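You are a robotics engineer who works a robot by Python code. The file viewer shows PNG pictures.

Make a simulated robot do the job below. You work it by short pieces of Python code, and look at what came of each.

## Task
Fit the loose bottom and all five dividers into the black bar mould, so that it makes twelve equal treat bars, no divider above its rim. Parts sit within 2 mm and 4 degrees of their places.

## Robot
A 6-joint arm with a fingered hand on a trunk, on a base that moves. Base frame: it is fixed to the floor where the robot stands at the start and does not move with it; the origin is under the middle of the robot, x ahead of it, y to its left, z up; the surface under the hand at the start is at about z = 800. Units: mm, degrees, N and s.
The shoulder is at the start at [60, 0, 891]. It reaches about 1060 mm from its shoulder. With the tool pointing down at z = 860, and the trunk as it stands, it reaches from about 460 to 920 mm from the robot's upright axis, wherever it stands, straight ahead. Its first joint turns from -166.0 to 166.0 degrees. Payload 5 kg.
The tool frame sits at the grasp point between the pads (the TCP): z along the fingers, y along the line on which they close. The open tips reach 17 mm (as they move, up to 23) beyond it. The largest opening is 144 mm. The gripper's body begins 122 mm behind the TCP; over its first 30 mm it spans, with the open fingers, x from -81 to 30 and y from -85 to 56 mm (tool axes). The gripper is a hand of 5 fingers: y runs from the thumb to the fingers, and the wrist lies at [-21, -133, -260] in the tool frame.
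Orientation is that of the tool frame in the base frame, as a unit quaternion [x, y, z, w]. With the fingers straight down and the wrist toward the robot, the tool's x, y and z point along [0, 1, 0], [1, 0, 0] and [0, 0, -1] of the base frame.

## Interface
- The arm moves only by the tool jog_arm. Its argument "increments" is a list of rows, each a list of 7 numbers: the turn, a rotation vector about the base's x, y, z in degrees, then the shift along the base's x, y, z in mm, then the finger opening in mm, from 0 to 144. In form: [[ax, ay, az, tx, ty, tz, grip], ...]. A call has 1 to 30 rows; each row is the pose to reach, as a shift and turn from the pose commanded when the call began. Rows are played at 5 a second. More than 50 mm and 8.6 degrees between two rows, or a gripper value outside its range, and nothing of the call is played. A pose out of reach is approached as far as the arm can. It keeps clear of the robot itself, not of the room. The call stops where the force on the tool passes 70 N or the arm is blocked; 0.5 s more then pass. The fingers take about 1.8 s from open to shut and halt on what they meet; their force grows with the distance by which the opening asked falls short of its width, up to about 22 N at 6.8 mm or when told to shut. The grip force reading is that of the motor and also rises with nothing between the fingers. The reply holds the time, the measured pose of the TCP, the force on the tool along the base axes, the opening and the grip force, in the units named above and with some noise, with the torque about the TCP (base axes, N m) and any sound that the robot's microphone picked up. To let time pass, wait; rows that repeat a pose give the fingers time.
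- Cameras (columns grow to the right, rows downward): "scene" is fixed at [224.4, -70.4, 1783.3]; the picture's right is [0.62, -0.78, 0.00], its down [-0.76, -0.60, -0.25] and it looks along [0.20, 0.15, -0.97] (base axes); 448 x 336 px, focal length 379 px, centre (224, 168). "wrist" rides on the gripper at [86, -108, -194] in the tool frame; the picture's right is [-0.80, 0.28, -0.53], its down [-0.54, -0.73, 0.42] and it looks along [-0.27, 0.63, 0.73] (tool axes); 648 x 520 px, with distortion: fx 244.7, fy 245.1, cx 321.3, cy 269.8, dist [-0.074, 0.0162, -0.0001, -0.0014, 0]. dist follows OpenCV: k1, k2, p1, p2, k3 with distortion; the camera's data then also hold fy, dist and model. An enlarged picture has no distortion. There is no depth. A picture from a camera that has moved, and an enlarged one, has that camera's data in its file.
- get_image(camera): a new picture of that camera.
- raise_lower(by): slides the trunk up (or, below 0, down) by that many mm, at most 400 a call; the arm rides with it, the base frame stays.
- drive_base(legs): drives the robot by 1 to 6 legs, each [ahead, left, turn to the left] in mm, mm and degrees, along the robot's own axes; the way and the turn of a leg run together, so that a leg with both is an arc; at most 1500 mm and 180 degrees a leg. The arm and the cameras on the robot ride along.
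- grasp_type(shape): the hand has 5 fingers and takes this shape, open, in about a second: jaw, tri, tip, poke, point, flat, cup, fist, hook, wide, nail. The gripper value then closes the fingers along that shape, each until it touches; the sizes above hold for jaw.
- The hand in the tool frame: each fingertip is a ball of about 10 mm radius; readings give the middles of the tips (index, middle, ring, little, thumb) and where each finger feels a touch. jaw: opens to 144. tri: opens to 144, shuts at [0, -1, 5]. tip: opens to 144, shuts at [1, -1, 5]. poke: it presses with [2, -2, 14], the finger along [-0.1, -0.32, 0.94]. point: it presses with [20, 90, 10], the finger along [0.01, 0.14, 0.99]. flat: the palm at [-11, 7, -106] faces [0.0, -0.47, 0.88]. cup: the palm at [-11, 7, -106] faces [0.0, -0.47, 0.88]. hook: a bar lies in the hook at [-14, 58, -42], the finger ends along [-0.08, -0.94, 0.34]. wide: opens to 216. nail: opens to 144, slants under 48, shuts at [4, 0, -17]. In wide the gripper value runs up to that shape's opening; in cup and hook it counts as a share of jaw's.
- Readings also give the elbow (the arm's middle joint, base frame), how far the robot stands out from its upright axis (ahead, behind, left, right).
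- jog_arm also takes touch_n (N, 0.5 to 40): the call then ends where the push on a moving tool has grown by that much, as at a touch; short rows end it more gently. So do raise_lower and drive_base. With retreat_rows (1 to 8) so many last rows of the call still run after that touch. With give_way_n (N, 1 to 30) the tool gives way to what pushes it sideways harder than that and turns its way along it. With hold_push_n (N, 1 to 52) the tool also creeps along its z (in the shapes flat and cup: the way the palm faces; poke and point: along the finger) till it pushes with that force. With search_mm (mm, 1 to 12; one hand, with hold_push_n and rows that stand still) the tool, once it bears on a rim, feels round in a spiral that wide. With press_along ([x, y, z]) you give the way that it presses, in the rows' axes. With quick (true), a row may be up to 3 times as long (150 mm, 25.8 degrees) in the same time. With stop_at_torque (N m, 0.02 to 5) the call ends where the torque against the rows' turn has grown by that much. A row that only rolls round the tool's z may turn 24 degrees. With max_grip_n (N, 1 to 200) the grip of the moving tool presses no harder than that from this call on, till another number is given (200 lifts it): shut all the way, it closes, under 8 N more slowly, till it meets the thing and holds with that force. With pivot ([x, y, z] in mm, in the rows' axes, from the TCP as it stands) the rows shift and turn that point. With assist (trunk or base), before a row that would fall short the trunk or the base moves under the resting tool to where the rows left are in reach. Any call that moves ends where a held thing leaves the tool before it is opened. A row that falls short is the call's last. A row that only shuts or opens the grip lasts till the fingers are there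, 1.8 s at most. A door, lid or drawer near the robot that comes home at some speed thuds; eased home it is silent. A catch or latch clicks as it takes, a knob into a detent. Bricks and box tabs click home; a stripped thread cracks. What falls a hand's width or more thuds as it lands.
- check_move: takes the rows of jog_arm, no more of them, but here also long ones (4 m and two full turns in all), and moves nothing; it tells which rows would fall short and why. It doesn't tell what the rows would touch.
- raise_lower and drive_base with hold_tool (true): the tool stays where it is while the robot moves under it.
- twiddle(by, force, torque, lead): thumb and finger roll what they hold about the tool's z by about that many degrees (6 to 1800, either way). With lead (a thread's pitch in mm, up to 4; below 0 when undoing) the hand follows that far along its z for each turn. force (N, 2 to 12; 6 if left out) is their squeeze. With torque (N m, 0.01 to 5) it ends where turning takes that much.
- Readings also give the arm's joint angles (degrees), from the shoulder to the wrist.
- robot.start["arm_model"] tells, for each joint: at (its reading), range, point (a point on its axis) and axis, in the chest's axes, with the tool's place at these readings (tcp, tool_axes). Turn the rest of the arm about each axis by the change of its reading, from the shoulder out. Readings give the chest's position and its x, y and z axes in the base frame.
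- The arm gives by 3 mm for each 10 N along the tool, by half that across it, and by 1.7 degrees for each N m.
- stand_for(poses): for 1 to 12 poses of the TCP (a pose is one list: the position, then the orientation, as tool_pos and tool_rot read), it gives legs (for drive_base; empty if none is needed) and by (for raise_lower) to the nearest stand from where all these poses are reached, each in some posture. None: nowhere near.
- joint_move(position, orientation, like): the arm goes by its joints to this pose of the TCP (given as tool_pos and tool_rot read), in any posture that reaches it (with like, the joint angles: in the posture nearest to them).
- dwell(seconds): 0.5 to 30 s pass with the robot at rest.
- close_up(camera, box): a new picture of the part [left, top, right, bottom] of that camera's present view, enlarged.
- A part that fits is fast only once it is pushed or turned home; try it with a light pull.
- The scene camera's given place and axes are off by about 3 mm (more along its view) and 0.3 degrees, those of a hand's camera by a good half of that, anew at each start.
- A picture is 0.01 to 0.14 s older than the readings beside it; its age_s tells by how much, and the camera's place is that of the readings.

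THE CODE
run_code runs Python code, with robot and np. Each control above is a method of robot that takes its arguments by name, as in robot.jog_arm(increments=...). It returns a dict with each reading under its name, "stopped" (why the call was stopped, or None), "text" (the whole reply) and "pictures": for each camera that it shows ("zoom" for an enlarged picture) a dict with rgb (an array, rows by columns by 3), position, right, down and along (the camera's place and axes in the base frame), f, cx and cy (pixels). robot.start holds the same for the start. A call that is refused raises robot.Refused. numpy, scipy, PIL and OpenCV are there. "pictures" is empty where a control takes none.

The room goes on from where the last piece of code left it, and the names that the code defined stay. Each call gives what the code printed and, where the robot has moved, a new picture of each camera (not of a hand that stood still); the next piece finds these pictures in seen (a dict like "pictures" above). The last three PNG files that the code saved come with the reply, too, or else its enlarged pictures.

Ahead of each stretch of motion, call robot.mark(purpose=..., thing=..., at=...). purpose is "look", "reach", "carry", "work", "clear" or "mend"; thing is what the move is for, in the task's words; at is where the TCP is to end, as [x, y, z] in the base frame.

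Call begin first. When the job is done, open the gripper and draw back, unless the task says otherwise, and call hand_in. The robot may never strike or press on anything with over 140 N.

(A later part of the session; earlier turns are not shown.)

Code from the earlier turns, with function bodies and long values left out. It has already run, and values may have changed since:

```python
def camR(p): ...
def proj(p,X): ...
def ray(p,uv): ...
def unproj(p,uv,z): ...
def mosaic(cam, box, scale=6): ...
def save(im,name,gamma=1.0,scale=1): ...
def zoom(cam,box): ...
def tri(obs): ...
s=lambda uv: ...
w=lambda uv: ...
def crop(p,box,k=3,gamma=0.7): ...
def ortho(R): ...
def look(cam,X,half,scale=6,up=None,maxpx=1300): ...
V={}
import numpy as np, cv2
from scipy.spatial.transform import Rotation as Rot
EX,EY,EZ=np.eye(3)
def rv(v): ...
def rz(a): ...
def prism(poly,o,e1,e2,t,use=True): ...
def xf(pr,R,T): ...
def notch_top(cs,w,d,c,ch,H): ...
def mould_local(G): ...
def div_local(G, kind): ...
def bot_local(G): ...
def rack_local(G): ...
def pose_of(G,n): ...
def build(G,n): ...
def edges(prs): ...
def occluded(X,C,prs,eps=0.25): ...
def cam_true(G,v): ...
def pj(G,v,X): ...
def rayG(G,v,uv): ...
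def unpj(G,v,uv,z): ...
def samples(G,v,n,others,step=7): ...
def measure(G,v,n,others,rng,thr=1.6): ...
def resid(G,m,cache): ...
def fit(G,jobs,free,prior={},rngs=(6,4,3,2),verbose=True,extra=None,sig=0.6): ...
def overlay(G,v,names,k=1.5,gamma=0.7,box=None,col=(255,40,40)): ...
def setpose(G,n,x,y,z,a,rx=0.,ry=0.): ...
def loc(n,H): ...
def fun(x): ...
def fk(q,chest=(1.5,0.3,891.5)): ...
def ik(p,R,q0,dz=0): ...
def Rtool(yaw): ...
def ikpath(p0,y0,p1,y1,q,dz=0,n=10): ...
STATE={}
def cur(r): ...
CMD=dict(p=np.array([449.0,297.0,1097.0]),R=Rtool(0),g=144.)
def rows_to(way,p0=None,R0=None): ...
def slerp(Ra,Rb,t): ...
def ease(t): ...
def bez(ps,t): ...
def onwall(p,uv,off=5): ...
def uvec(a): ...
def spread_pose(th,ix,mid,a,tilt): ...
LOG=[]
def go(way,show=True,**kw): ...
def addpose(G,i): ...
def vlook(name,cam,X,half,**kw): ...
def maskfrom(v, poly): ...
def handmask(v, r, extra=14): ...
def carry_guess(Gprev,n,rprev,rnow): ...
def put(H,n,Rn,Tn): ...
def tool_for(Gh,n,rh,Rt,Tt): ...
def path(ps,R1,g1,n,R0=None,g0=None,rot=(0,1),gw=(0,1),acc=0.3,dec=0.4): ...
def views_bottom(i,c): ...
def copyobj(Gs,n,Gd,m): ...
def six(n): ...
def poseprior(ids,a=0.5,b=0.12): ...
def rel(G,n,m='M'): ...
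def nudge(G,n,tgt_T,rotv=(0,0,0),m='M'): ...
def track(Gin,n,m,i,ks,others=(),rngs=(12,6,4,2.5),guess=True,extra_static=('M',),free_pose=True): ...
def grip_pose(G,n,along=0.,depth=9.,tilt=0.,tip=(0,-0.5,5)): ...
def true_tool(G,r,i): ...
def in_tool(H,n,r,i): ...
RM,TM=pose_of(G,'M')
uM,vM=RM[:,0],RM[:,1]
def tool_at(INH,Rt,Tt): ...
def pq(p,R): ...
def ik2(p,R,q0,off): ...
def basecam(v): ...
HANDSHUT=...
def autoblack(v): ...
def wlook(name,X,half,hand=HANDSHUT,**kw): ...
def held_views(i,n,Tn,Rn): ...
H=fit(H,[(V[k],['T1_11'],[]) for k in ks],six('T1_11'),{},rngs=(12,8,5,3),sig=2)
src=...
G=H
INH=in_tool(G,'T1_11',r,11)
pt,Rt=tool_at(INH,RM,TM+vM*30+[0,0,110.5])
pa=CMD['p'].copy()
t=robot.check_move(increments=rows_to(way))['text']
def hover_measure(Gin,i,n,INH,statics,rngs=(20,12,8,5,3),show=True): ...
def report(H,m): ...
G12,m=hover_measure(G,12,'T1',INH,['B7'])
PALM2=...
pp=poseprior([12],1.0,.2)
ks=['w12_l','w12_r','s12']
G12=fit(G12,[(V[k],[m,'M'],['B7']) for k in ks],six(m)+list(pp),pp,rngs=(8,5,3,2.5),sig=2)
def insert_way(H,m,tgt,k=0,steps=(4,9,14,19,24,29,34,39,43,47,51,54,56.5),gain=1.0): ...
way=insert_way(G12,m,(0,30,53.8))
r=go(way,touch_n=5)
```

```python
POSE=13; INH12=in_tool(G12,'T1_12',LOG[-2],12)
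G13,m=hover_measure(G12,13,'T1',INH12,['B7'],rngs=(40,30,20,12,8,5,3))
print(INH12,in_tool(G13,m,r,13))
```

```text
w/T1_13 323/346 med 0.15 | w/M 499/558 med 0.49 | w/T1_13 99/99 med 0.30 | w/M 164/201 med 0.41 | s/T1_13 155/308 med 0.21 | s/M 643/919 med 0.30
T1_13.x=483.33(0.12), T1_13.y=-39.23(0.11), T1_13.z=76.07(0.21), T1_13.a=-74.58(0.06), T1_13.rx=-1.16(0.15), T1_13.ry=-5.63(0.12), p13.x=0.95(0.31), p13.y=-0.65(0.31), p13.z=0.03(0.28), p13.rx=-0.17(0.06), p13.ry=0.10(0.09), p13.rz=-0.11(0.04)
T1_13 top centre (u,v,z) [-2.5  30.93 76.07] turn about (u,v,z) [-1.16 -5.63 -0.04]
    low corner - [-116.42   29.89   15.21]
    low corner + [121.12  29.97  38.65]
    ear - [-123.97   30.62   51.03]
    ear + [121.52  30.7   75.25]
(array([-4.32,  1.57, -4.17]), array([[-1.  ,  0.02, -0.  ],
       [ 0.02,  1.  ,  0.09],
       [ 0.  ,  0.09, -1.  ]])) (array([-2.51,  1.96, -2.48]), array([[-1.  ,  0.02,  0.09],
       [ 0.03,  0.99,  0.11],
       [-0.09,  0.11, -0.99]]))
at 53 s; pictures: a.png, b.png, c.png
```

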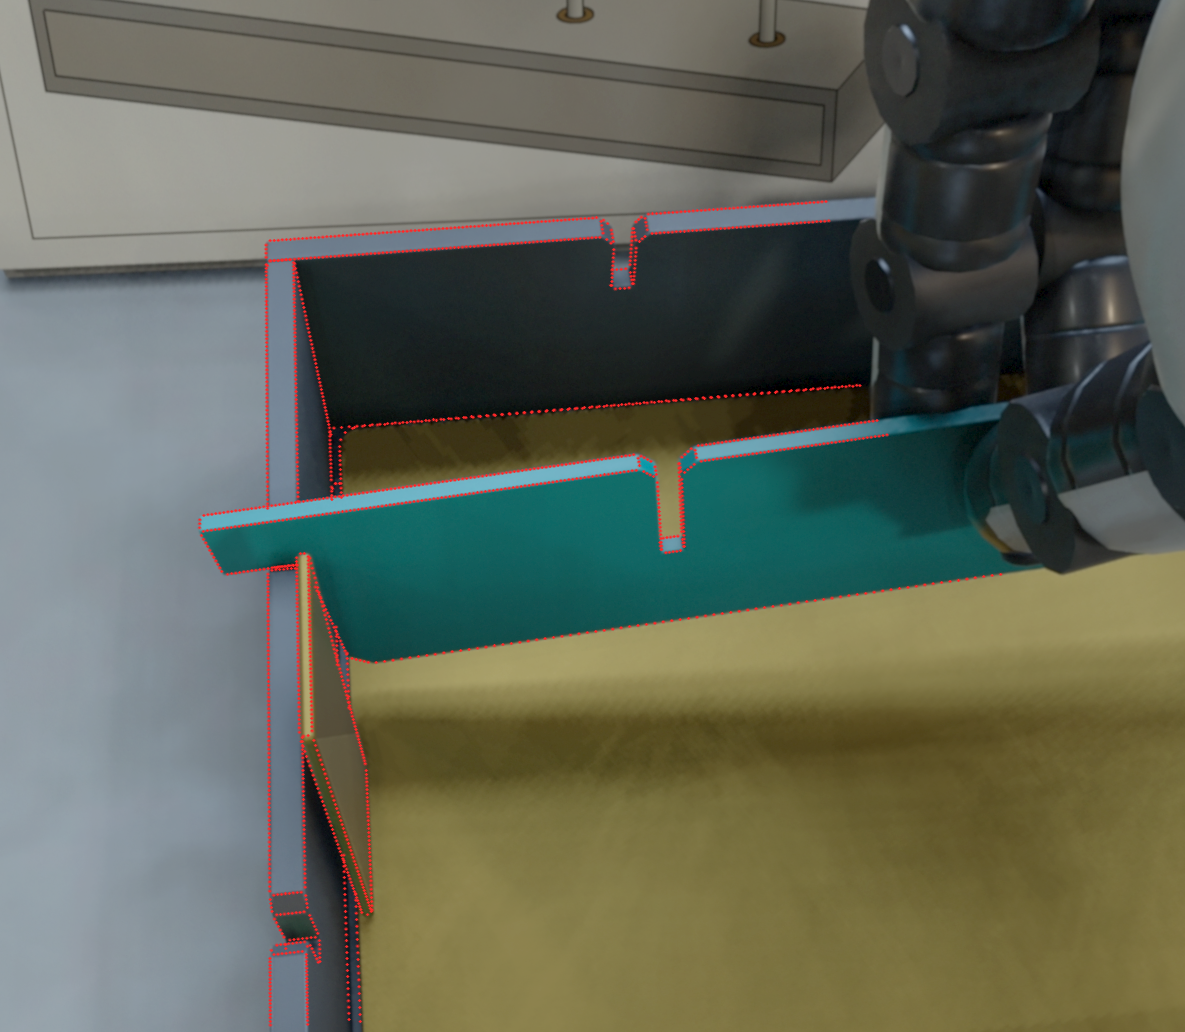

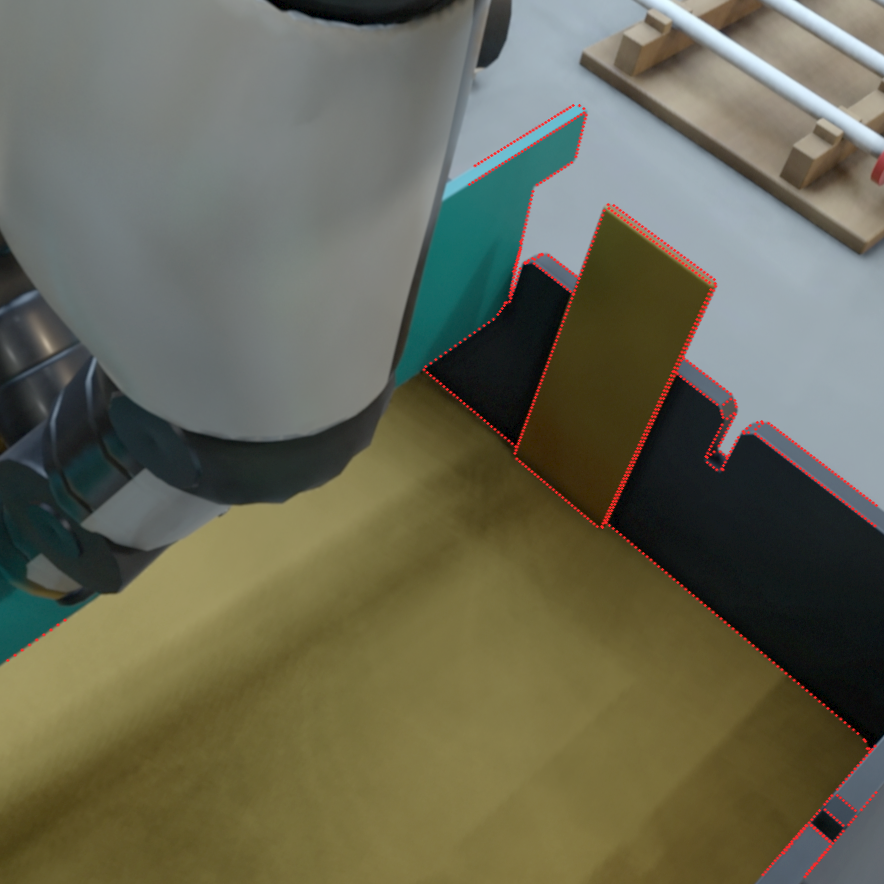

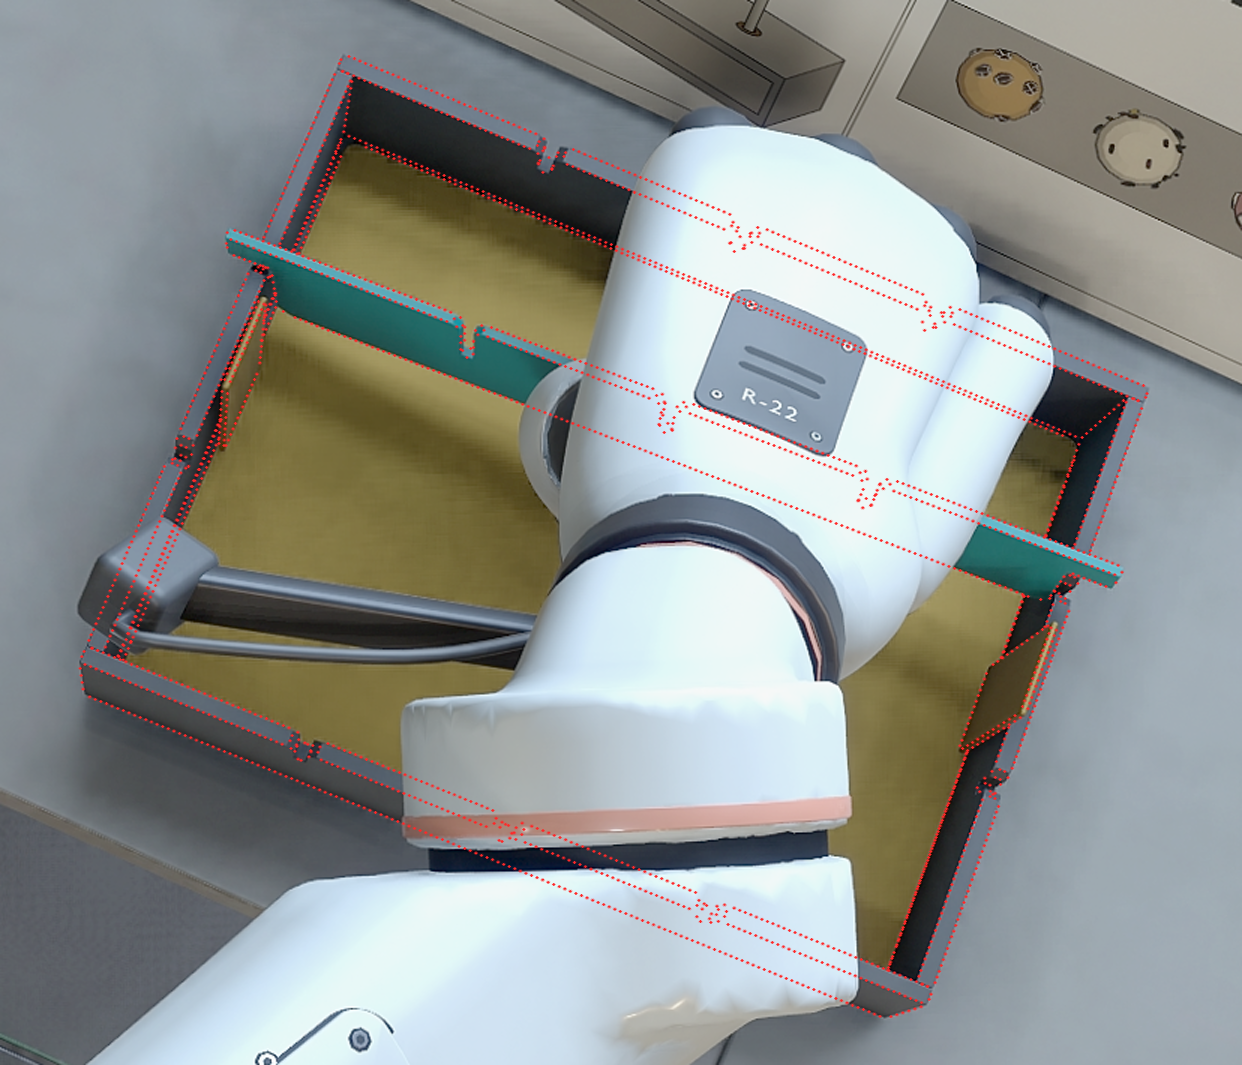

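```python
robot.mark(purpose='mend',thing='first teal divider',at=[float(x) for x in CMD['p']-[0,0,21]])
Rn,Tn=pose_of(G13,m); piv=TM+RM@[-120,30.3,48]; pa=CMD['p'].copy(); Rc=CMD['R']; way=[]
for ang,du,dz in [(0,-1.2,0),(1.4,-1.5,0),(3.2,-1.5,0),(4.8,-1.5,.5),(5.6,-1.3,3),(5.6,-1.0,6.5),(5.6,-0.9,9),(5.6,-0.9,10.5)]:
    dR=rv(vM*ang); sh=uM*du-EZ*dz-vM*0.3
    way.append((piv+dR@(pa-piv)+sh,dR@Rc,0)); print(RM.T@(piv+dR@(Tn-piv)+sh-TM))
r=go(way,touch_n=7)
```

```text
[-3.7  30.63 76.07]
[-3.35 30.63 73.2 ]
[-2.62 30.63 69.47]
[-2.06 30.63 65.64]
[-1.62 30.63 61.47]
[-1.32 30.63 57.97]
[-1.22 30.63 55.47]
[-1.22 30.63 53.97]
clock: 54.1
tool_pos: [480.1, -35.7, 868.0]
tool_rot: [0.614, 0.787, 0.056, 0.004]
ft_force: [-1.8, 4.3, 1.0]
torque: [-0.16, -0.03, 0.04]
finger_gap: 0.0
gripper_force: 22.0
shape: tri
fingertips: [[14.4, 9.0, 5.9], [-12.4, 8.9, 6.0], [-35.5, -5.4, -92.4], [-52.5, -8.2, -99.8], [1.2, -9.9, 3.2]]
touch: [[13.5, 0.9, 4.7], [-13.6, 1.7, 4.7], -, -, [0.9, -0.5, 4.3]]
joint angles: [14.6, 1.5, 0.0, 112.3, 28.9, 40.9, -64.6]
elbow: [-42.4, -11.4, 1241.5]
joints allow a turn about the tool's z of: [10.0, -90.0]
trunk travel left (down, up): [-300.0, 290.0]
robot x, y, heading: [-153.4, -4.0, 0.1]
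stands out: [697.0, 319.0, 319.0, 319.0]
chest position: [-149.4, 0.3, 890.4]
chest axes: [[1.0, -0.0002, -0.0006], [0.0002, 1.0, -0.0005], [0.0006, 0.0005, 1.0]]
stopped in row 5: the force on the tool changed by as much as was asked; the commanded pose now lies on the row's line, as far along as the tool got
stopped: stopped in row 5: the force on the tool changed by as much as was asked; the commanded pose now lies on the row's line, as far along as the tool got | pos err [-0.39  1.19 15.49] rot err [-1.5  -0.6  -0.06]
at 54 s; pictures: scene, wrist
```

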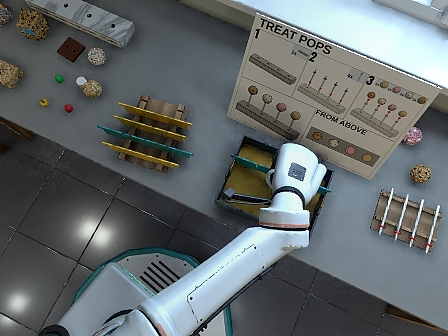

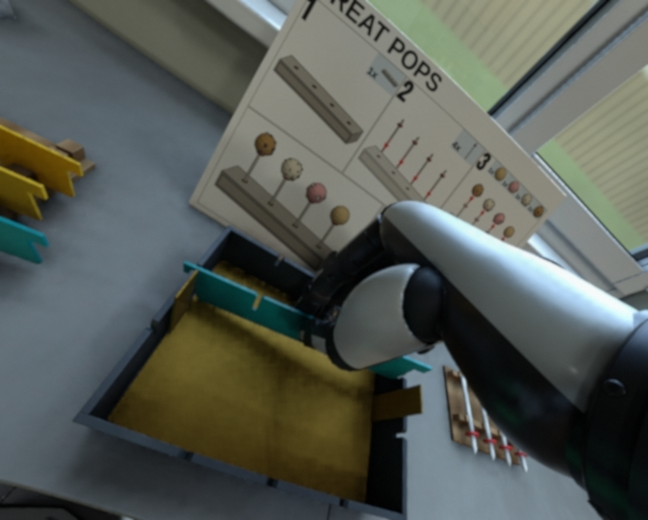

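```python
POSE=14; INH13=in_tool(G13,'T1_13',LOG[-2],13)
G14,m=hover_measure(G13,14,'T1',INH13,['B7'],rngs=(40,30,20,12,8,5,3))
print(in_tool(G14,m,r,14))
```

```text
w/T1_14 311/334 med 0.16 | w/M 265/559 med 1.21 | w/T1_14 99/99 med 0.26 | w/M 141/197 med 0.60 | s/T1_14 139/304 med 0.55 | s/M 704/924 med 0.33
T1_14.x=482.39(0.13), T1_14.y=-36.46(0.19), T1_14.z=72.57(0.23), T1_14.a=-74.37(0.07), T1_14.rx=-1.60(0.16), T1_14.ry=-7.94(0.13), p14.x=1.25(0.32), p14.y=0.21(0.43), p14.z=1.12(0.28), p14.rx=-0.27(0.07), p14.ry=0.21(0.09), p14.rz=0.15(0.05)
T1_14 top centre (u,v,z) [-5.42 30.77 72.57] turn about (u,v,z) [-1.59 -7.94  0.17]
    low corner - [-116.8    28.82    7.2 ]
    low corner + [119.6   30.    40.15]
    ear - [-125.79   29.8    42.67]
    ear + [118.53  31.02  76.72]
(array([-0.57,  1.87, -4.4 ]), array([[-0.98,  0.02,  0.2 ],
       [ 0.04,  0.99,  0.11],
       [-0.19,  0.12, -0.97]]))
at 54 s; pictures: a.png, b.png, c.png
```

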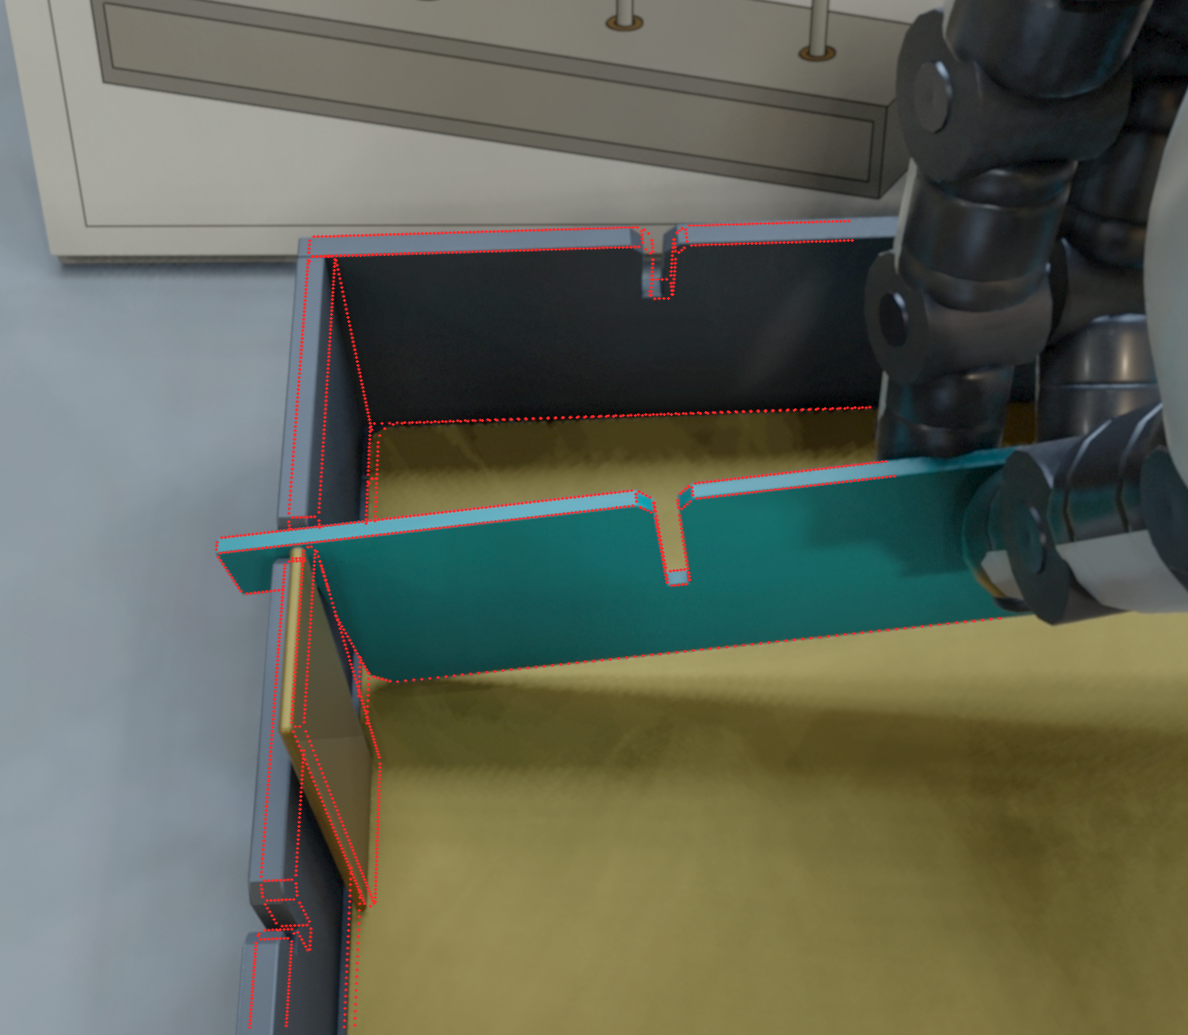

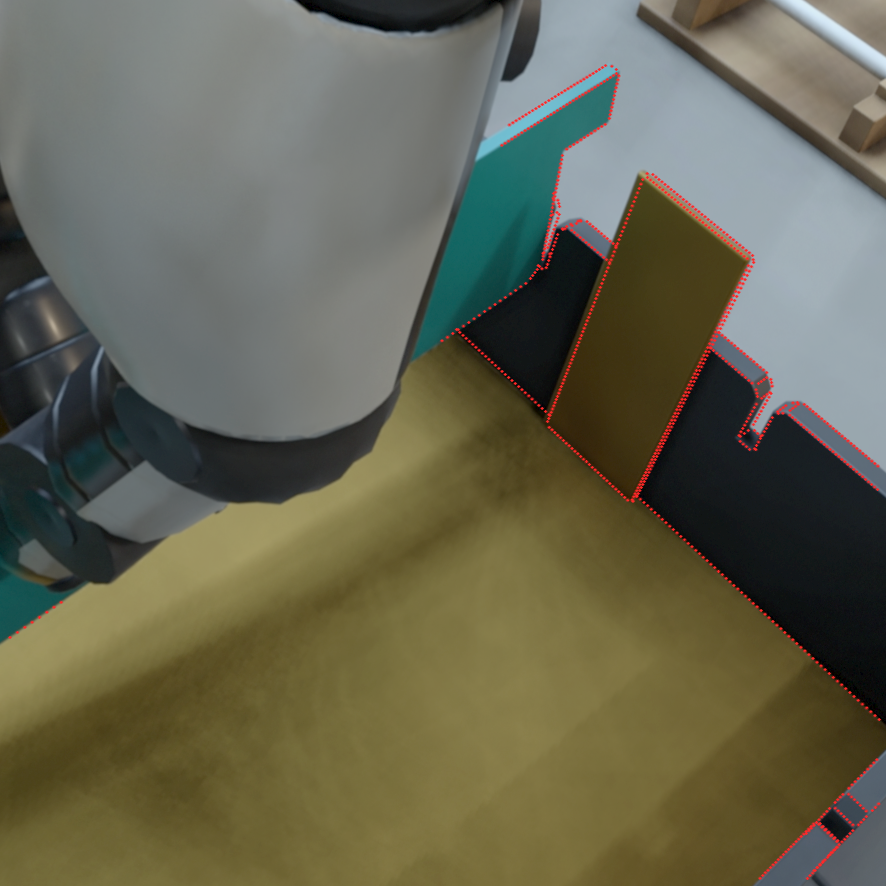

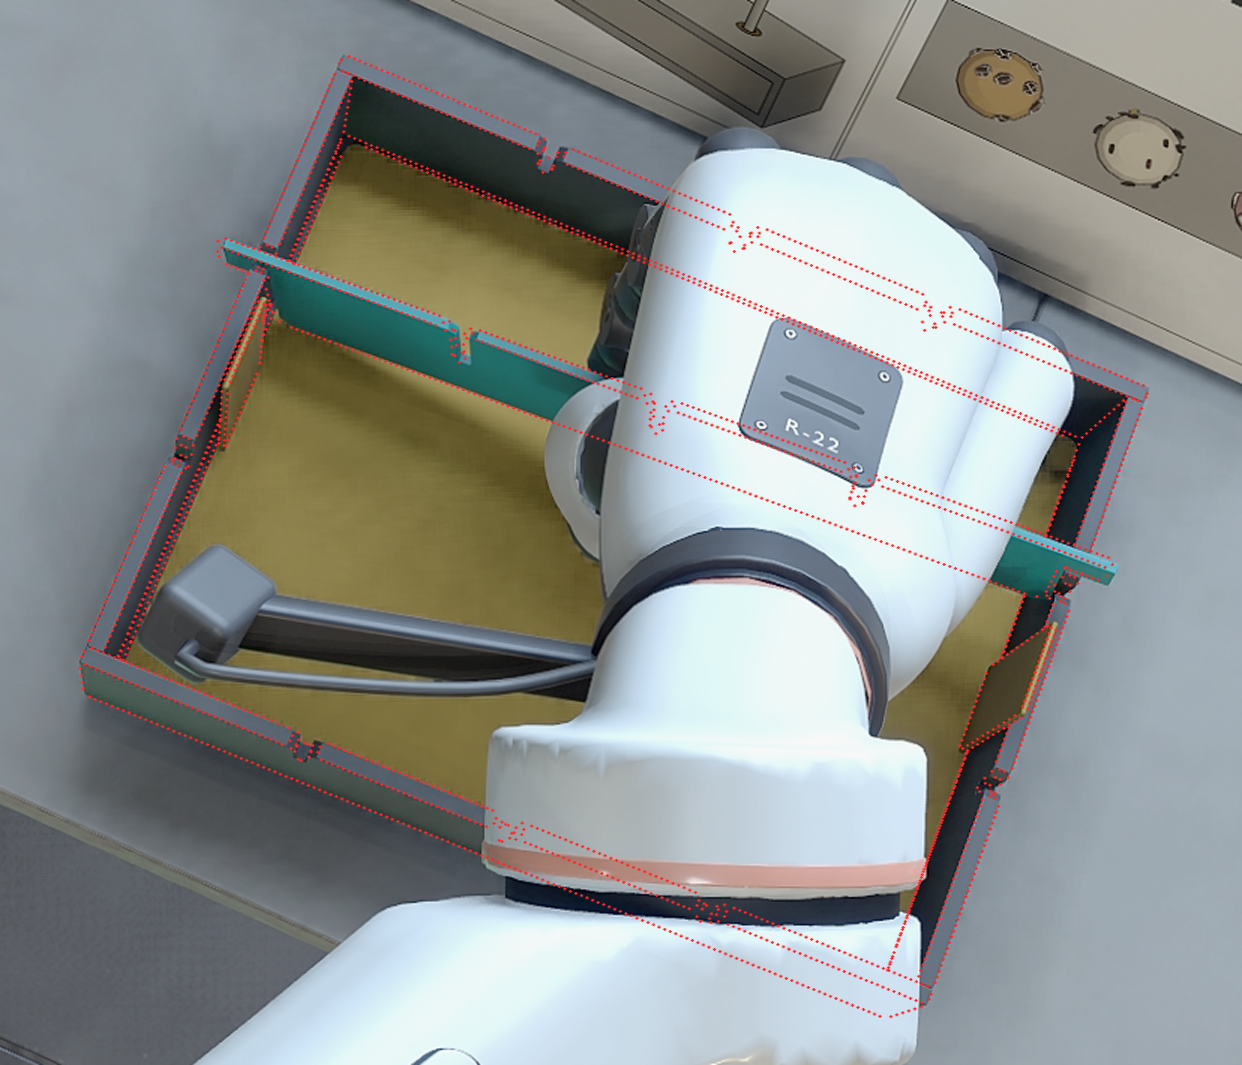

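```python
ks=['w14_l','w14_r','s14']; pp=poseprior([14],1.5,.3)
best=[]
for d in (-3,-1.5,0,1.5):
    H=dict(G14); addpose(H,14); H['p14.x'],H['p14.y']=(uM*(-d))[:2]
    H=fit(H,[(V[k],['M'],[m,'B7']) for k in ks[:2]],list(pp),pp,rngs=(6,4,3),sig=2,verbose=False)
    ms=[measure(H,V[k],'M',[m,'B7'],3) for k in ks[:2]]; sc=sum((np.abs(resid(H,x,{}))<0.8).sum() for x in ms); best.append((sc,H)); print(d,sc,[round(H[k],2) for k in pp])
H=max(best,key=lambda x:x[0])[1]
H=fit(H,[(V[k],[m],['M','B7']) for k in ks],six(m),{},rngs=(15,10,6,4),sig=2,verbose=False)
G14=fit(H,[(V[k],[m,'M'],['B7']) for k in ks],six(m)+list(pp),pp,rngs=(3,2.5),sig=2); report(G14,m)
print('true tool - reading',RM.T@(true_tool(G14,r,14)[0]-np.array(r['tool_pos'])),in_tool(G14,m,r,14))
a=vlook('tmp','wrist',TM+RM@[120,30,45],28,up=EZ); b=vlook('tmp2','wrist',TM+RM@[-120,30,35],40,up=EZ+vM)
save(np.hstack([crop(a,(0,0,999,999),2.5,.45),overlay(G14,a,[m,'M'],k=2.5,gamma=.45)]),'a.png'); save(overlay(G14,b,[m,'M','B7'],k=2,gamma=.5),'b.png')
```

```text
-3 492 [np.float64(1.6), np.float64(-1.86), np.float64(-0.04), np.float64(-0.07), np.float64(0.1), np.float64(0.03)]
-1.5 481 [np.float64(1.86), np.float64(-1.98), np.float64(0.19), np.float64(-0.04), np.float64(0.17), np.float64(0.04)]
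0 233 [np.float64(1.07), np.float64(-0.48), np.float64(-0.04), np.float64(0.07), np.float64(0.11), np.float64(0.04)]
1.5 306 [np.float64(0.58), np.float64(1.04), np.float64(0.65), np.float64(0.22), np.float64(0.24), np.float64(0.19)]
w/T1_14 315/337 med 0.16 | w/M 473/568 med 0.52 | w/T1_14 99/99 med 0.29 | w/M 161/191 med 0.34 | s/T1_14 151/303 med 0.23 | s/M 702/921 med 0.33
T1_14.x=483.00(0.11), T1_14.y=-38.19(0.12), T1_14.z=71.58(0.21), T1_14.a=-74.49(0.07), T1_14.rx=-1.44(0.16), T1_14.ry=-7.77(0.13), p14.x=1.61(0.30), p14.y=-1.86(0.36), p14.z=-0.03(0.27), p14.rx=-0.07(0.07), p14.ry=0.10(0.09), p14.rz=0.03(0.04)
T1_14 top centre (u,v,z) [-3.6  30.89 71.58] turn about (u,v,z) [-1.44 -7.77  0.06]
    low corner - [-115.17   29.34    6.53]
    low corner + [121.33  29.98  38.79]
    ear - [-124.05   30.24   42.03]
    ear + [120.37  30.89  75.38]
true tool - reading [ 2.29  0.71 -0.23] (array([-0.57,  1.85, -4.44]), array([[-0.98,  0.02,  0.2 ],
       [ 0.04,  0.99,  0.11],
       [-0.19,  0.12, -0.97]]))
at 54 s; pictures: a.png, b.png
```

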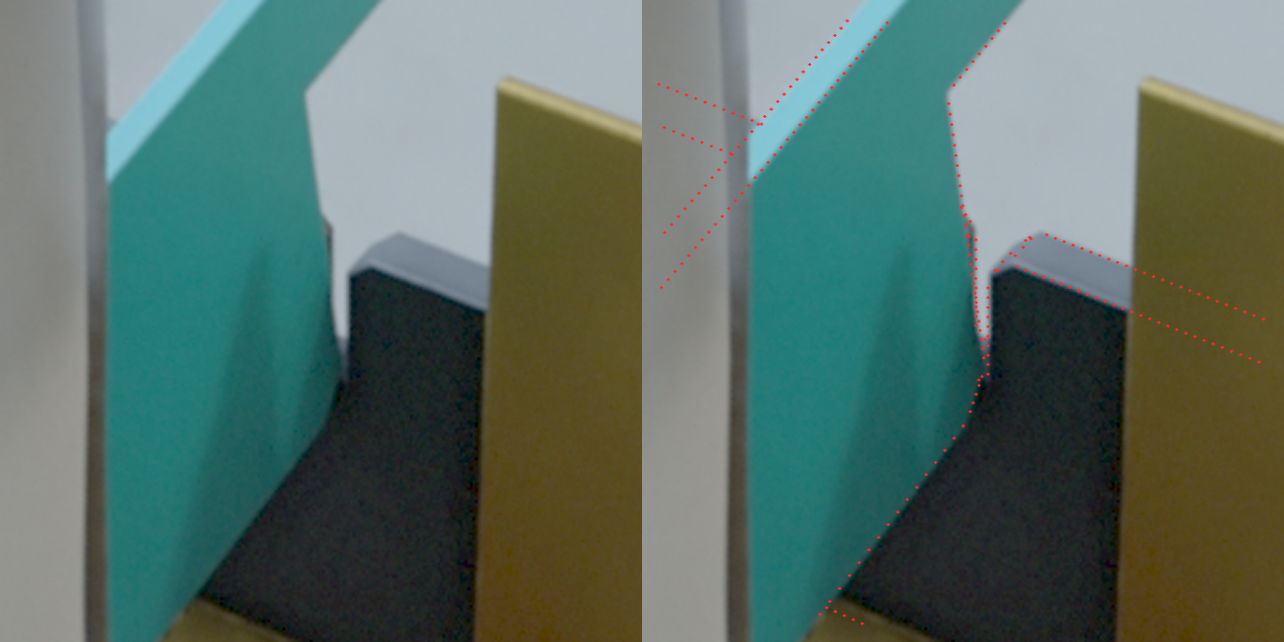

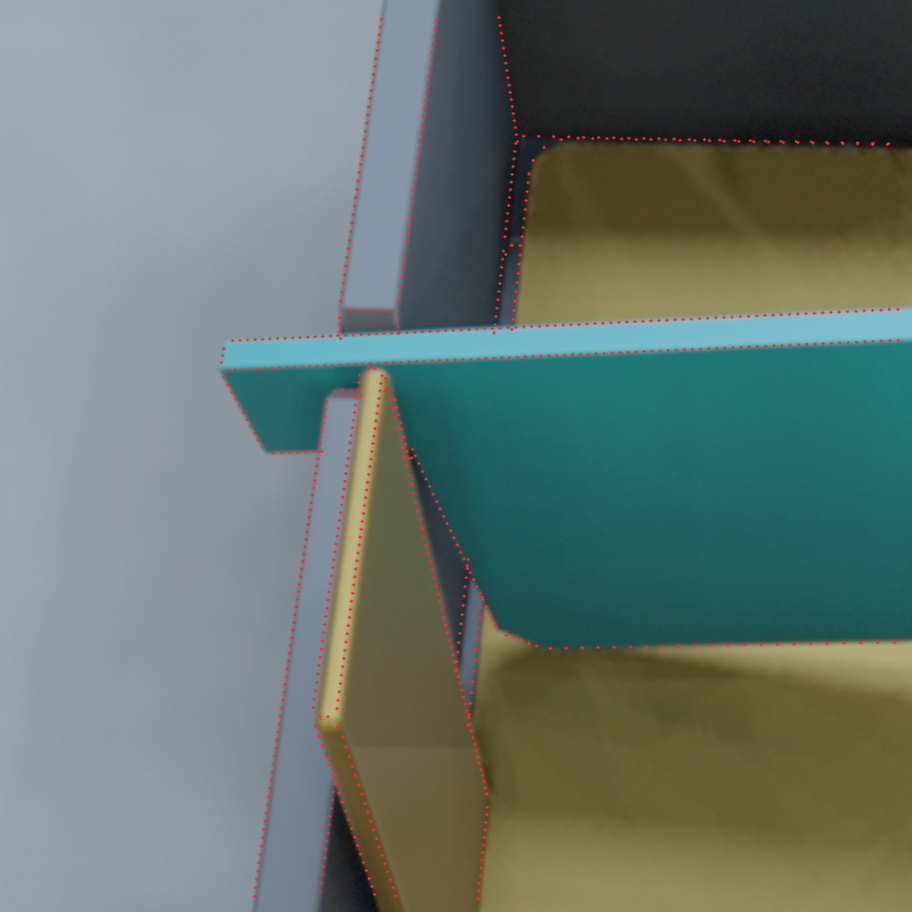

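```python
Rn,Tn=pose_of(G14,m); piv=TM+RM@[121,30,40]; pa=CMD['p'].copy(); Rc=CMD['R']; way=[]
for ang,du,dz in [(1.0,-0.8,-0.5),(2.5,-2,-1),(4.0,-3.5,-1),(4.9,-4.8,-1),(4.9,-5.2,-1)]:
    dR=rv(vM*ang); sh=uM*du-EZ*dz-vM*0.6
    way.append((piv+dR@(pa-piv)+sh,dR@Rc,0)); print(RM.T@(piv+dR@(Tn-piv)+sh-TM))
r=go(way+[way[-1]]*2,touch_n=10); print('force u,v,z',RM.T@np.array(r.get('mean force',r['ft_force'])))
```

```text
[-3.83 30.29 74.25]
[-4.1  30.29 77.99]
[-4.59 30.29 81.2 ]
[-5.24 30.29 83.11]
[-5.64 30.29 83.11]
clock: 55.7
tool_pos: [479.9, -36.7, 879.2]
tool_rot: [0.615, 0.783, 0.085, -0.037]
ft_force: [1.1, -2.4, -0.5]
mean force: [1.16, -2.27, -0.58]
torque: [-0.11, -0.03, -0.01]
finger_gap: 0.0
gripper_force: 21.8
shape: tri
fingertips: [[14.4, 9.0, 5.9], [-12.4, 8.9, 6.0], [-35.5, -5.4, -92.4], [-52.5, -8.2, -99.8], [1.2, -9.9, 3.2]]
touch: [[12.6, 1.5, 4.9], [-12.8, 1.7, 5.0], -, -, [1.2, -1.2, 3.9]]
joint angles: [17.2, 3.0, 0.0, 109.5, 30.5, 48.0, -66.9]
elbow: [-35.2, -16.6, 1241.6]
joints allow a turn about the tool's z of: [20.0, -90.0]
trunk travel left (down, up): [-300.0, 290.0]
robot x, y, heading: [-153.4, -4.0, 0.1]
stands out: [698.0, 319.0, 319.0, 319.0]
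chest position: [-149.1, -0.3, 890.6]
chest axes: [[1.0, -0.0002, -0.0009], [0.0002, 1.0, 0.0], [0.0009, 0.0, 1.0]]
stopped: None | pos err [ 1.02 -3.16 -0.61] rot err [ 0.81  0.36 -0.09]
force u,v,z [ 2.5   0.51 -0.58]
at 56 s; pictures: scene, wrist
```

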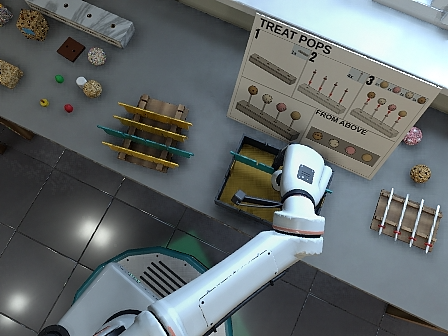

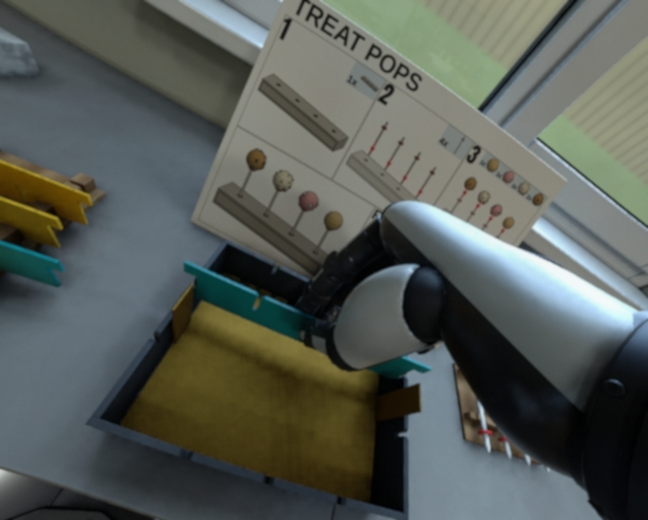

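```python
def anchor(H,i,views,objs,occ):
    pp=poseprior([i],1.5,.3); best=[]
    for du,dv in [(0,0),(2,0),(-2,0),(0,2),(0,-2),(2,2),(-2,-2),(2,-2),(-2,2)]:
        K=dict(H); addpose(K,i); K['p%d.x'%i],K['p%d.y'%i]=(uM*du+vM*dv)[:2]
        K=fit(K,[(v,objs,occ) for v in views],list(pp),pp,rngs=(7,4),sig=2,verbose=False)
        ms=[measure(K,v,o_,objs+occ,3) for v in views for o_ in objs]; best.append((sum((np.abs(resid(K,x,{}))<0.9).sum() for x in ms if x),K))
    return max(best,key=lambda x:x[0])[1]
def hover_measure(Gin,i,n,INH,statics,rngs=(20,12,8,5,3),show=True):
    p,R=cur(STATE['r']); m='%s_%d'%(n,i); H=dict(Gin); addpose(H,i); Rm,Tm=pose_of(H,'M')
    put(H,m,R@INH[1],p+R@INH[0]); Rn,Tn=pose_of(H,m); h=132 if n[0]=='T' else 102
    c=Tn.copy(); c[2]=(Tn[2]-25+Tm[2]+50)/2; side=-Rn[:,0]*np.sign(-Rn[:,0]@R[:,0])
    wlook('w%d_l'%i,c+side*(h*.55),(h*.55+25,85),up=EZ+R[:,1]*.3); wlook('w%d_r'%i,c-side*(h*.55)-R[:,1]*25,(85,85),up=EZ+R[:,1]*.3)
    vlook('s%d'%i,'scene',Tm+[0,0,50],(175,150)); V['s%d'%i]['mask']=[]
    ks=['w%d_l'%i,'w%d_r'%i,'s%d'%i]; pp=poseprior([i],1.5,.3); sB=[s_ for s_ in statics if s_[0]=='B']; sD=[s_ for s_ in statics if s_[0]!='B']
    H=anchor(H,i,[V[k] for k in ks[:2]],['M'],[m]+statics)
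    pt_,Rt_=true_tool(H,STATE['r'],i); put(H,m,Rt_@INH[1],pt_+Rt_@INH[0])
    H=fit(H,[(V[k],[m],['M']+statics) for k in ks],six(m),{},rngs=rngs,sig=2,verbose=False)
    H=fit(H,[(V[k],[m,'M'],statics) for k in ks],six(m)+list(pp),pp,rngs=(3,2.5),sig=2)
    report(H,m); print('true tool - reading (u,v,z)',Rm.T@(true_tool(H,STATE['r'],i)[0]-p),' true - commanded',Rm.T@(true_tool(H,STATE['r'],i)[0]-CMD['p']))
    if show:
        for k,f in zip(ks,'abc'): save(overlay(H,V[k],[m,'M']+statics,k=1 if k[0]=='w' else 1.5,gamma=.6),f+'.png')
    return H,m
POSE=15; INH14=in_tool(G14,'T1_14',LOG[-2],14)
G15,m=hover_measure(G14,15,'T1',INH14,['B7'],rngs=(40,30,20,12,8,5,3))
print(in_tool(G15,m,r,15))
```

```text
w/T1_15 328/344 med 0.13 | w/M 461/548 med 0.41 | w/T1_15 96/96 med 0.39 | w/M 160/179 med 0.23 | s/T1_15 156/309 med 0.21 | s/M 688/915 med 0.35
T1_15.x=482.94(0.11), T1_15.y=-40.61(0.14), T1_15.z=83.21(0.20), T1_15.a=-74.33(0.06), T1_15.rx=-1.60(0.15), T1_15.ry=-1.21(0.13), p15.x=1.16(0.34), p15.y=-1.64(0.44), p15.z=0.54(0.25), p15.rx=0.00(0.08), p15.ry=0.31(0.09), p15.rz=0.01(0.04)
T1_15 top centre (u,v,z) [-1.28 30.19 83.21] turn about (u,v,z) [-1.6  -1.22  0.22]
    low corner - [-119.54   28.33   31.32]
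    low corner + [119.09  29.31  36.38]
    ear - [-124.31   29.32   67.6 ]
    ear + [122.31  30.34  72.83]
true tool - reading (u,v,z) [ 1.57 -0.33 -0.19]  true - commanded [ 4.89 -0.19 -0.8 ]
(array([-2.1 ,  2.73, -5.14]), array([[-0.98,  0.02,  0.19],
       [ 0.04,  0.99,  0.11],
       [-0.18,  0.12, -0.98]]))
at 56 s; pictures: a.png, b.png, c.png
```

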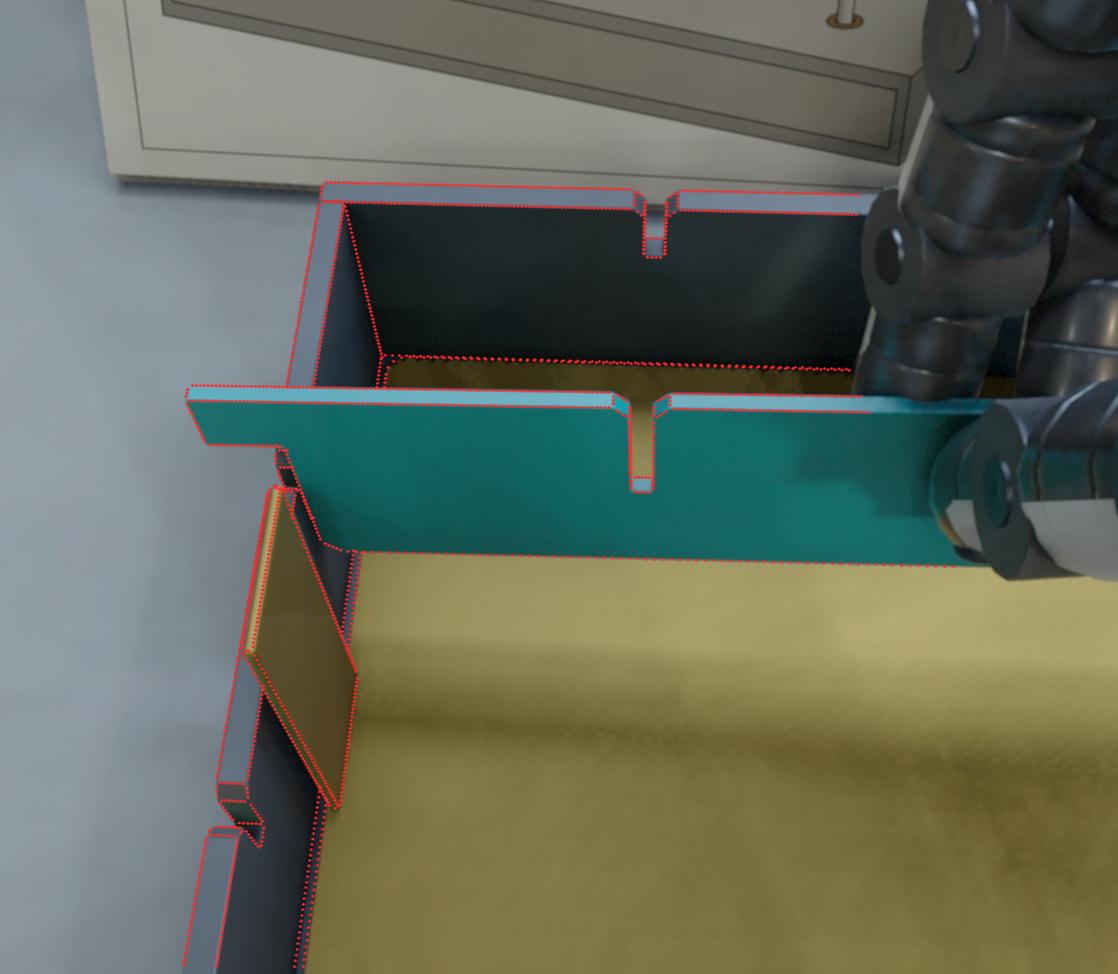

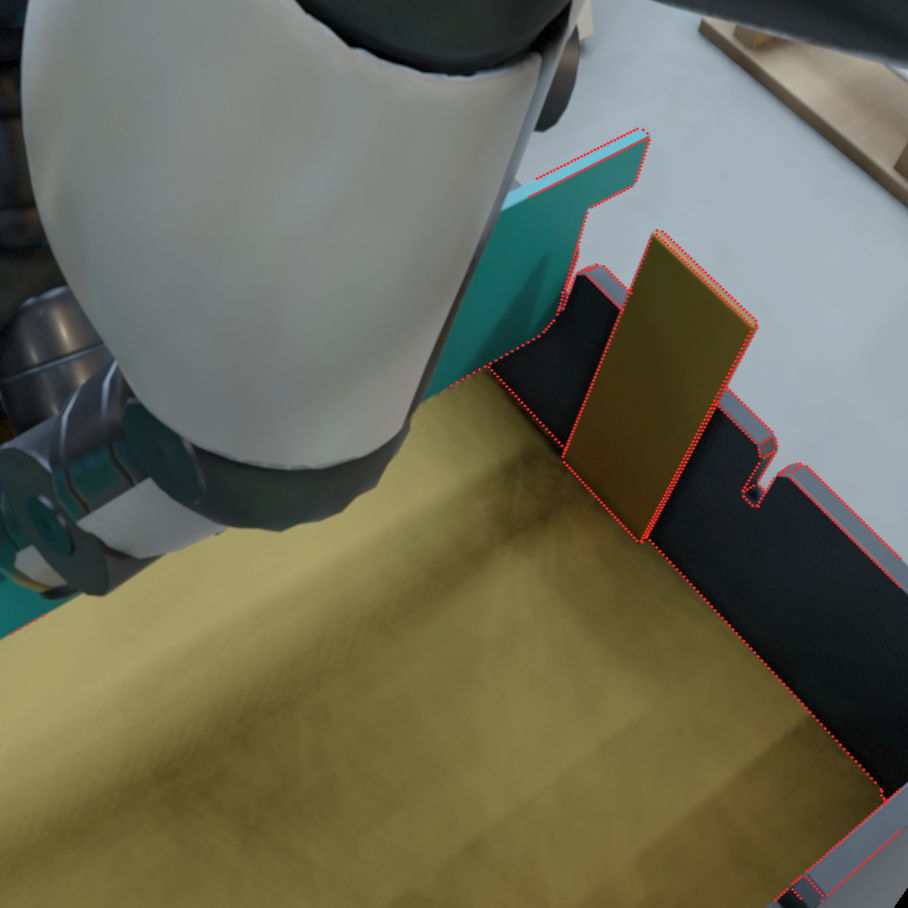

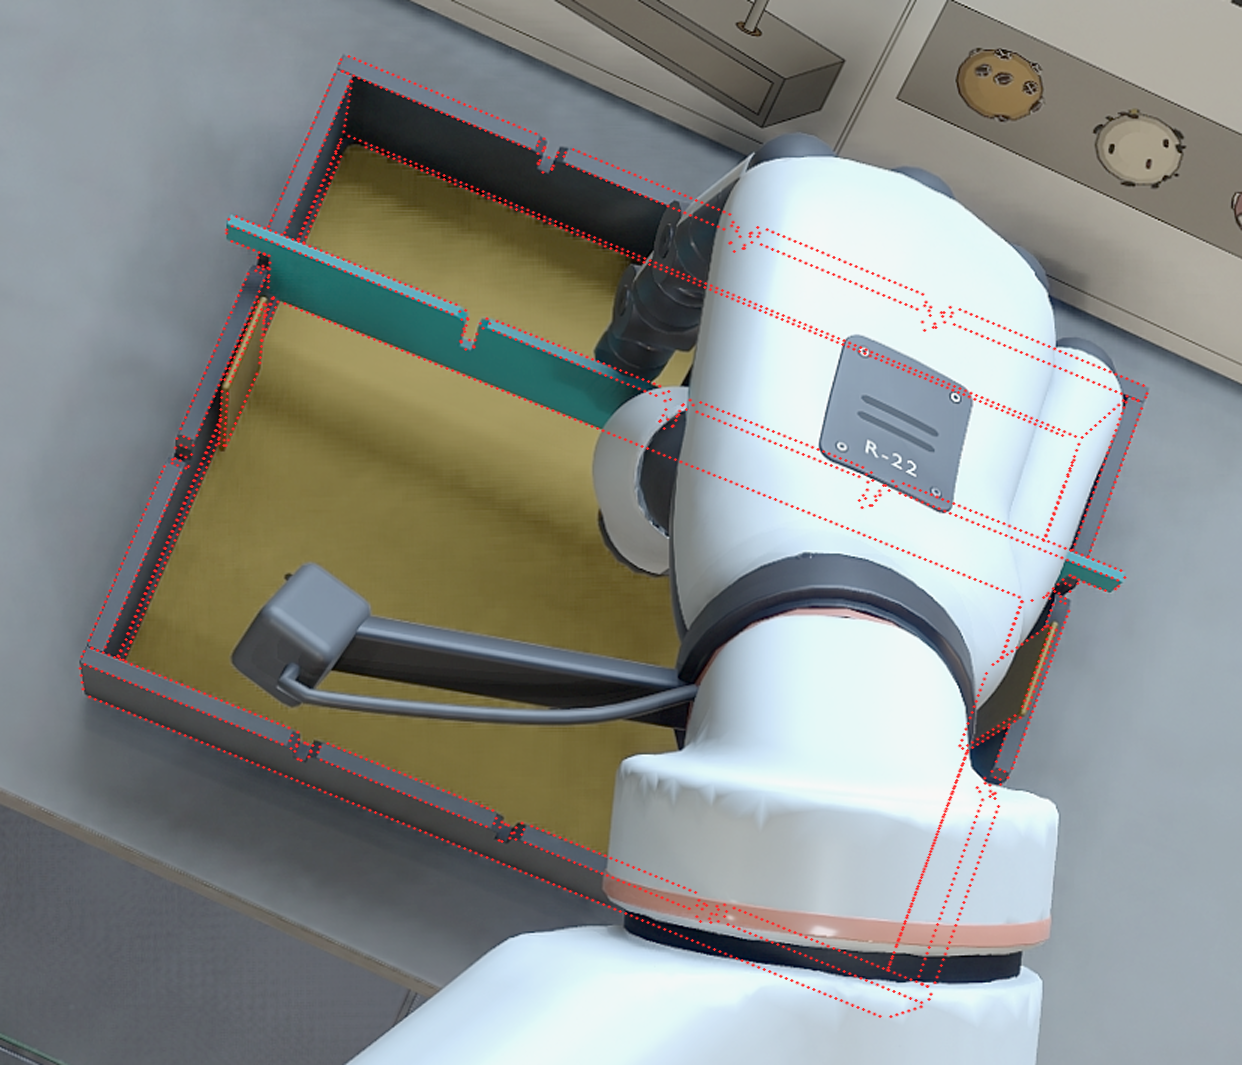

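```python
robot.mark(purpose='carry',thing='first teal divider',at=[float(x) for x in CMD['p']-[0,0,28]])
pa=CMD['p'].copy(); Rc=CMD['R']
way=[(pa+uM*du+vM*0.2-EZ*dz,Rc,0) for du,dz in [(2.0,1),(3.0,5),(3.3,10),(3.5,14),(3.5,18),(3.5,22),(3.5,26),(3.5,29),(3.5,31)]]
r=go(way,touch_n=7); print('force u,v,z',RM.T@np.array(r.get('mean force',r['ft_force'])))
```

```text
clock: 58.4
tool_pos: [481.2, -39.1, 852.2]
tool_rot: [0.614, 0.783, 0.087, -0.037]
ft_force: [0.2, -0.1, 2.0]
torque: [-0.04, -0.01, -0.01]
finger_gap: 0.0
gripper_force: 22.1
shape: tri
fingertips: [[13.0, 9.3, 6.9], [-12.4, 8.9, 6.0], [-35.5, -5.4, -92.4], [-52.5, -8.2, -99.8], [-0.2, -8.8, 3.5]]
touch: [[13.0, 1.9, 5.0], [-12.9, 1.9, 4.9], -, -, [0.5, -0.5, 4.4]]
joint angles: [17.6, 4.6, 0.0, 111.8, 35.2, 44.9, -70.9]
elbow: [-26.6, -18.9, 1242.5]
joints allow a turn about the tool's z of: [20.0, -90.0]
trunk travel left (down, up): [-300.0, 290.0]
robot x, y, heading: [-153.4, -4.0, 0.1]
stands out: [698.0, 319.0, 319.0, 319.0]
chest position: [-149.3, -0.1, 890.5]
chest axes: [[1.0, -0.0001, -0.0008], [0.0001, 1.0, -0.0001], [0.0008, 0.0001, 1.0]]
stopped in row 9: the force on the tool changed by as much as was asked; the commanded pose now lies on the row's line, as far along as the tool got
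stopped: stopped in row 9: the force on the tool changed by as much as was asked; the commanded pose now lies on the row's line, as far along as the tool got | pos err [ 1.19 -2.24  3.39] rot err [ 0.99  0.21 -0.01]
force u,v,z [0.15 0.17 2.  ]
at 58 s; pictures: scene, wrist
```

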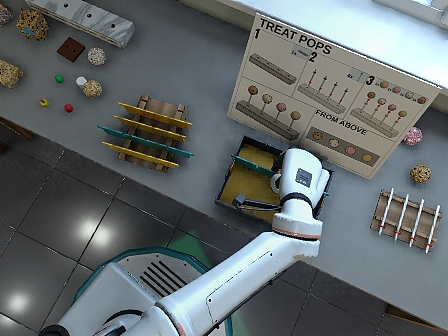

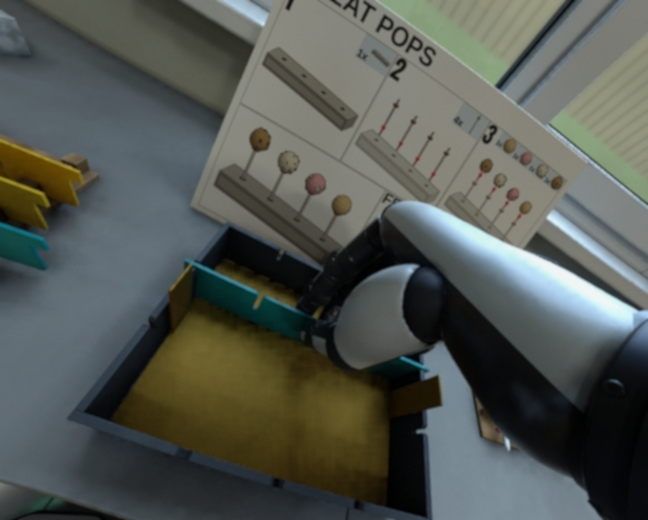

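```python
POSE=16; INH15=in_tool(G15,'T1_15',LOG[-2],15)
G16,m=hover_measure(G15,16,'T1',INH15,['B7'],rngs=(30,20,12,8,5,3))
```

```text
w/T1_16 342/344 med 0.17 | w/M 507/588 med 0.44 | w/T1_16 88/89 med 0.24 | w/M 154/181 med 0.32 | s/T1_16 155/302 med 0.11 | s/M 715/925 med 0.34
T1_16.x=483.52(0.11), T1_16.y=-42.40(0.10), T1_16.z=55.49(0.20), T1_16.a=-74.54(0.06), T1_16.rx=-0.99(0.16), T1_16.ry=-0.04(0.12), p16.x=2.83(0.24), p16.y=-0.41(0.32), p16.z=-0.48(0.19), p16.rx=0.08(0.06), p16.ry=0.33(0.07), p16.rz=0.08(0.03)
T1_16 top centre (u,v,z) [ 0.6  30.27 55.49] turn about (u,v,z) [-0.99 -0.04  0.  ]
    low corner - [-118.71   29.41    6.03]
    low corner + [119.98  29.42   6.18]
    ear - [-122.73   30.04   42.41]
    ear + [123.95  30.05  42.56]
true tool - reading (u,v,z) [ 0.39  1.71 -1.28]  true - commanded [ 0.39  1.71 -1.28]
at 58 s; pictures: a.png, b.png, c.png
```

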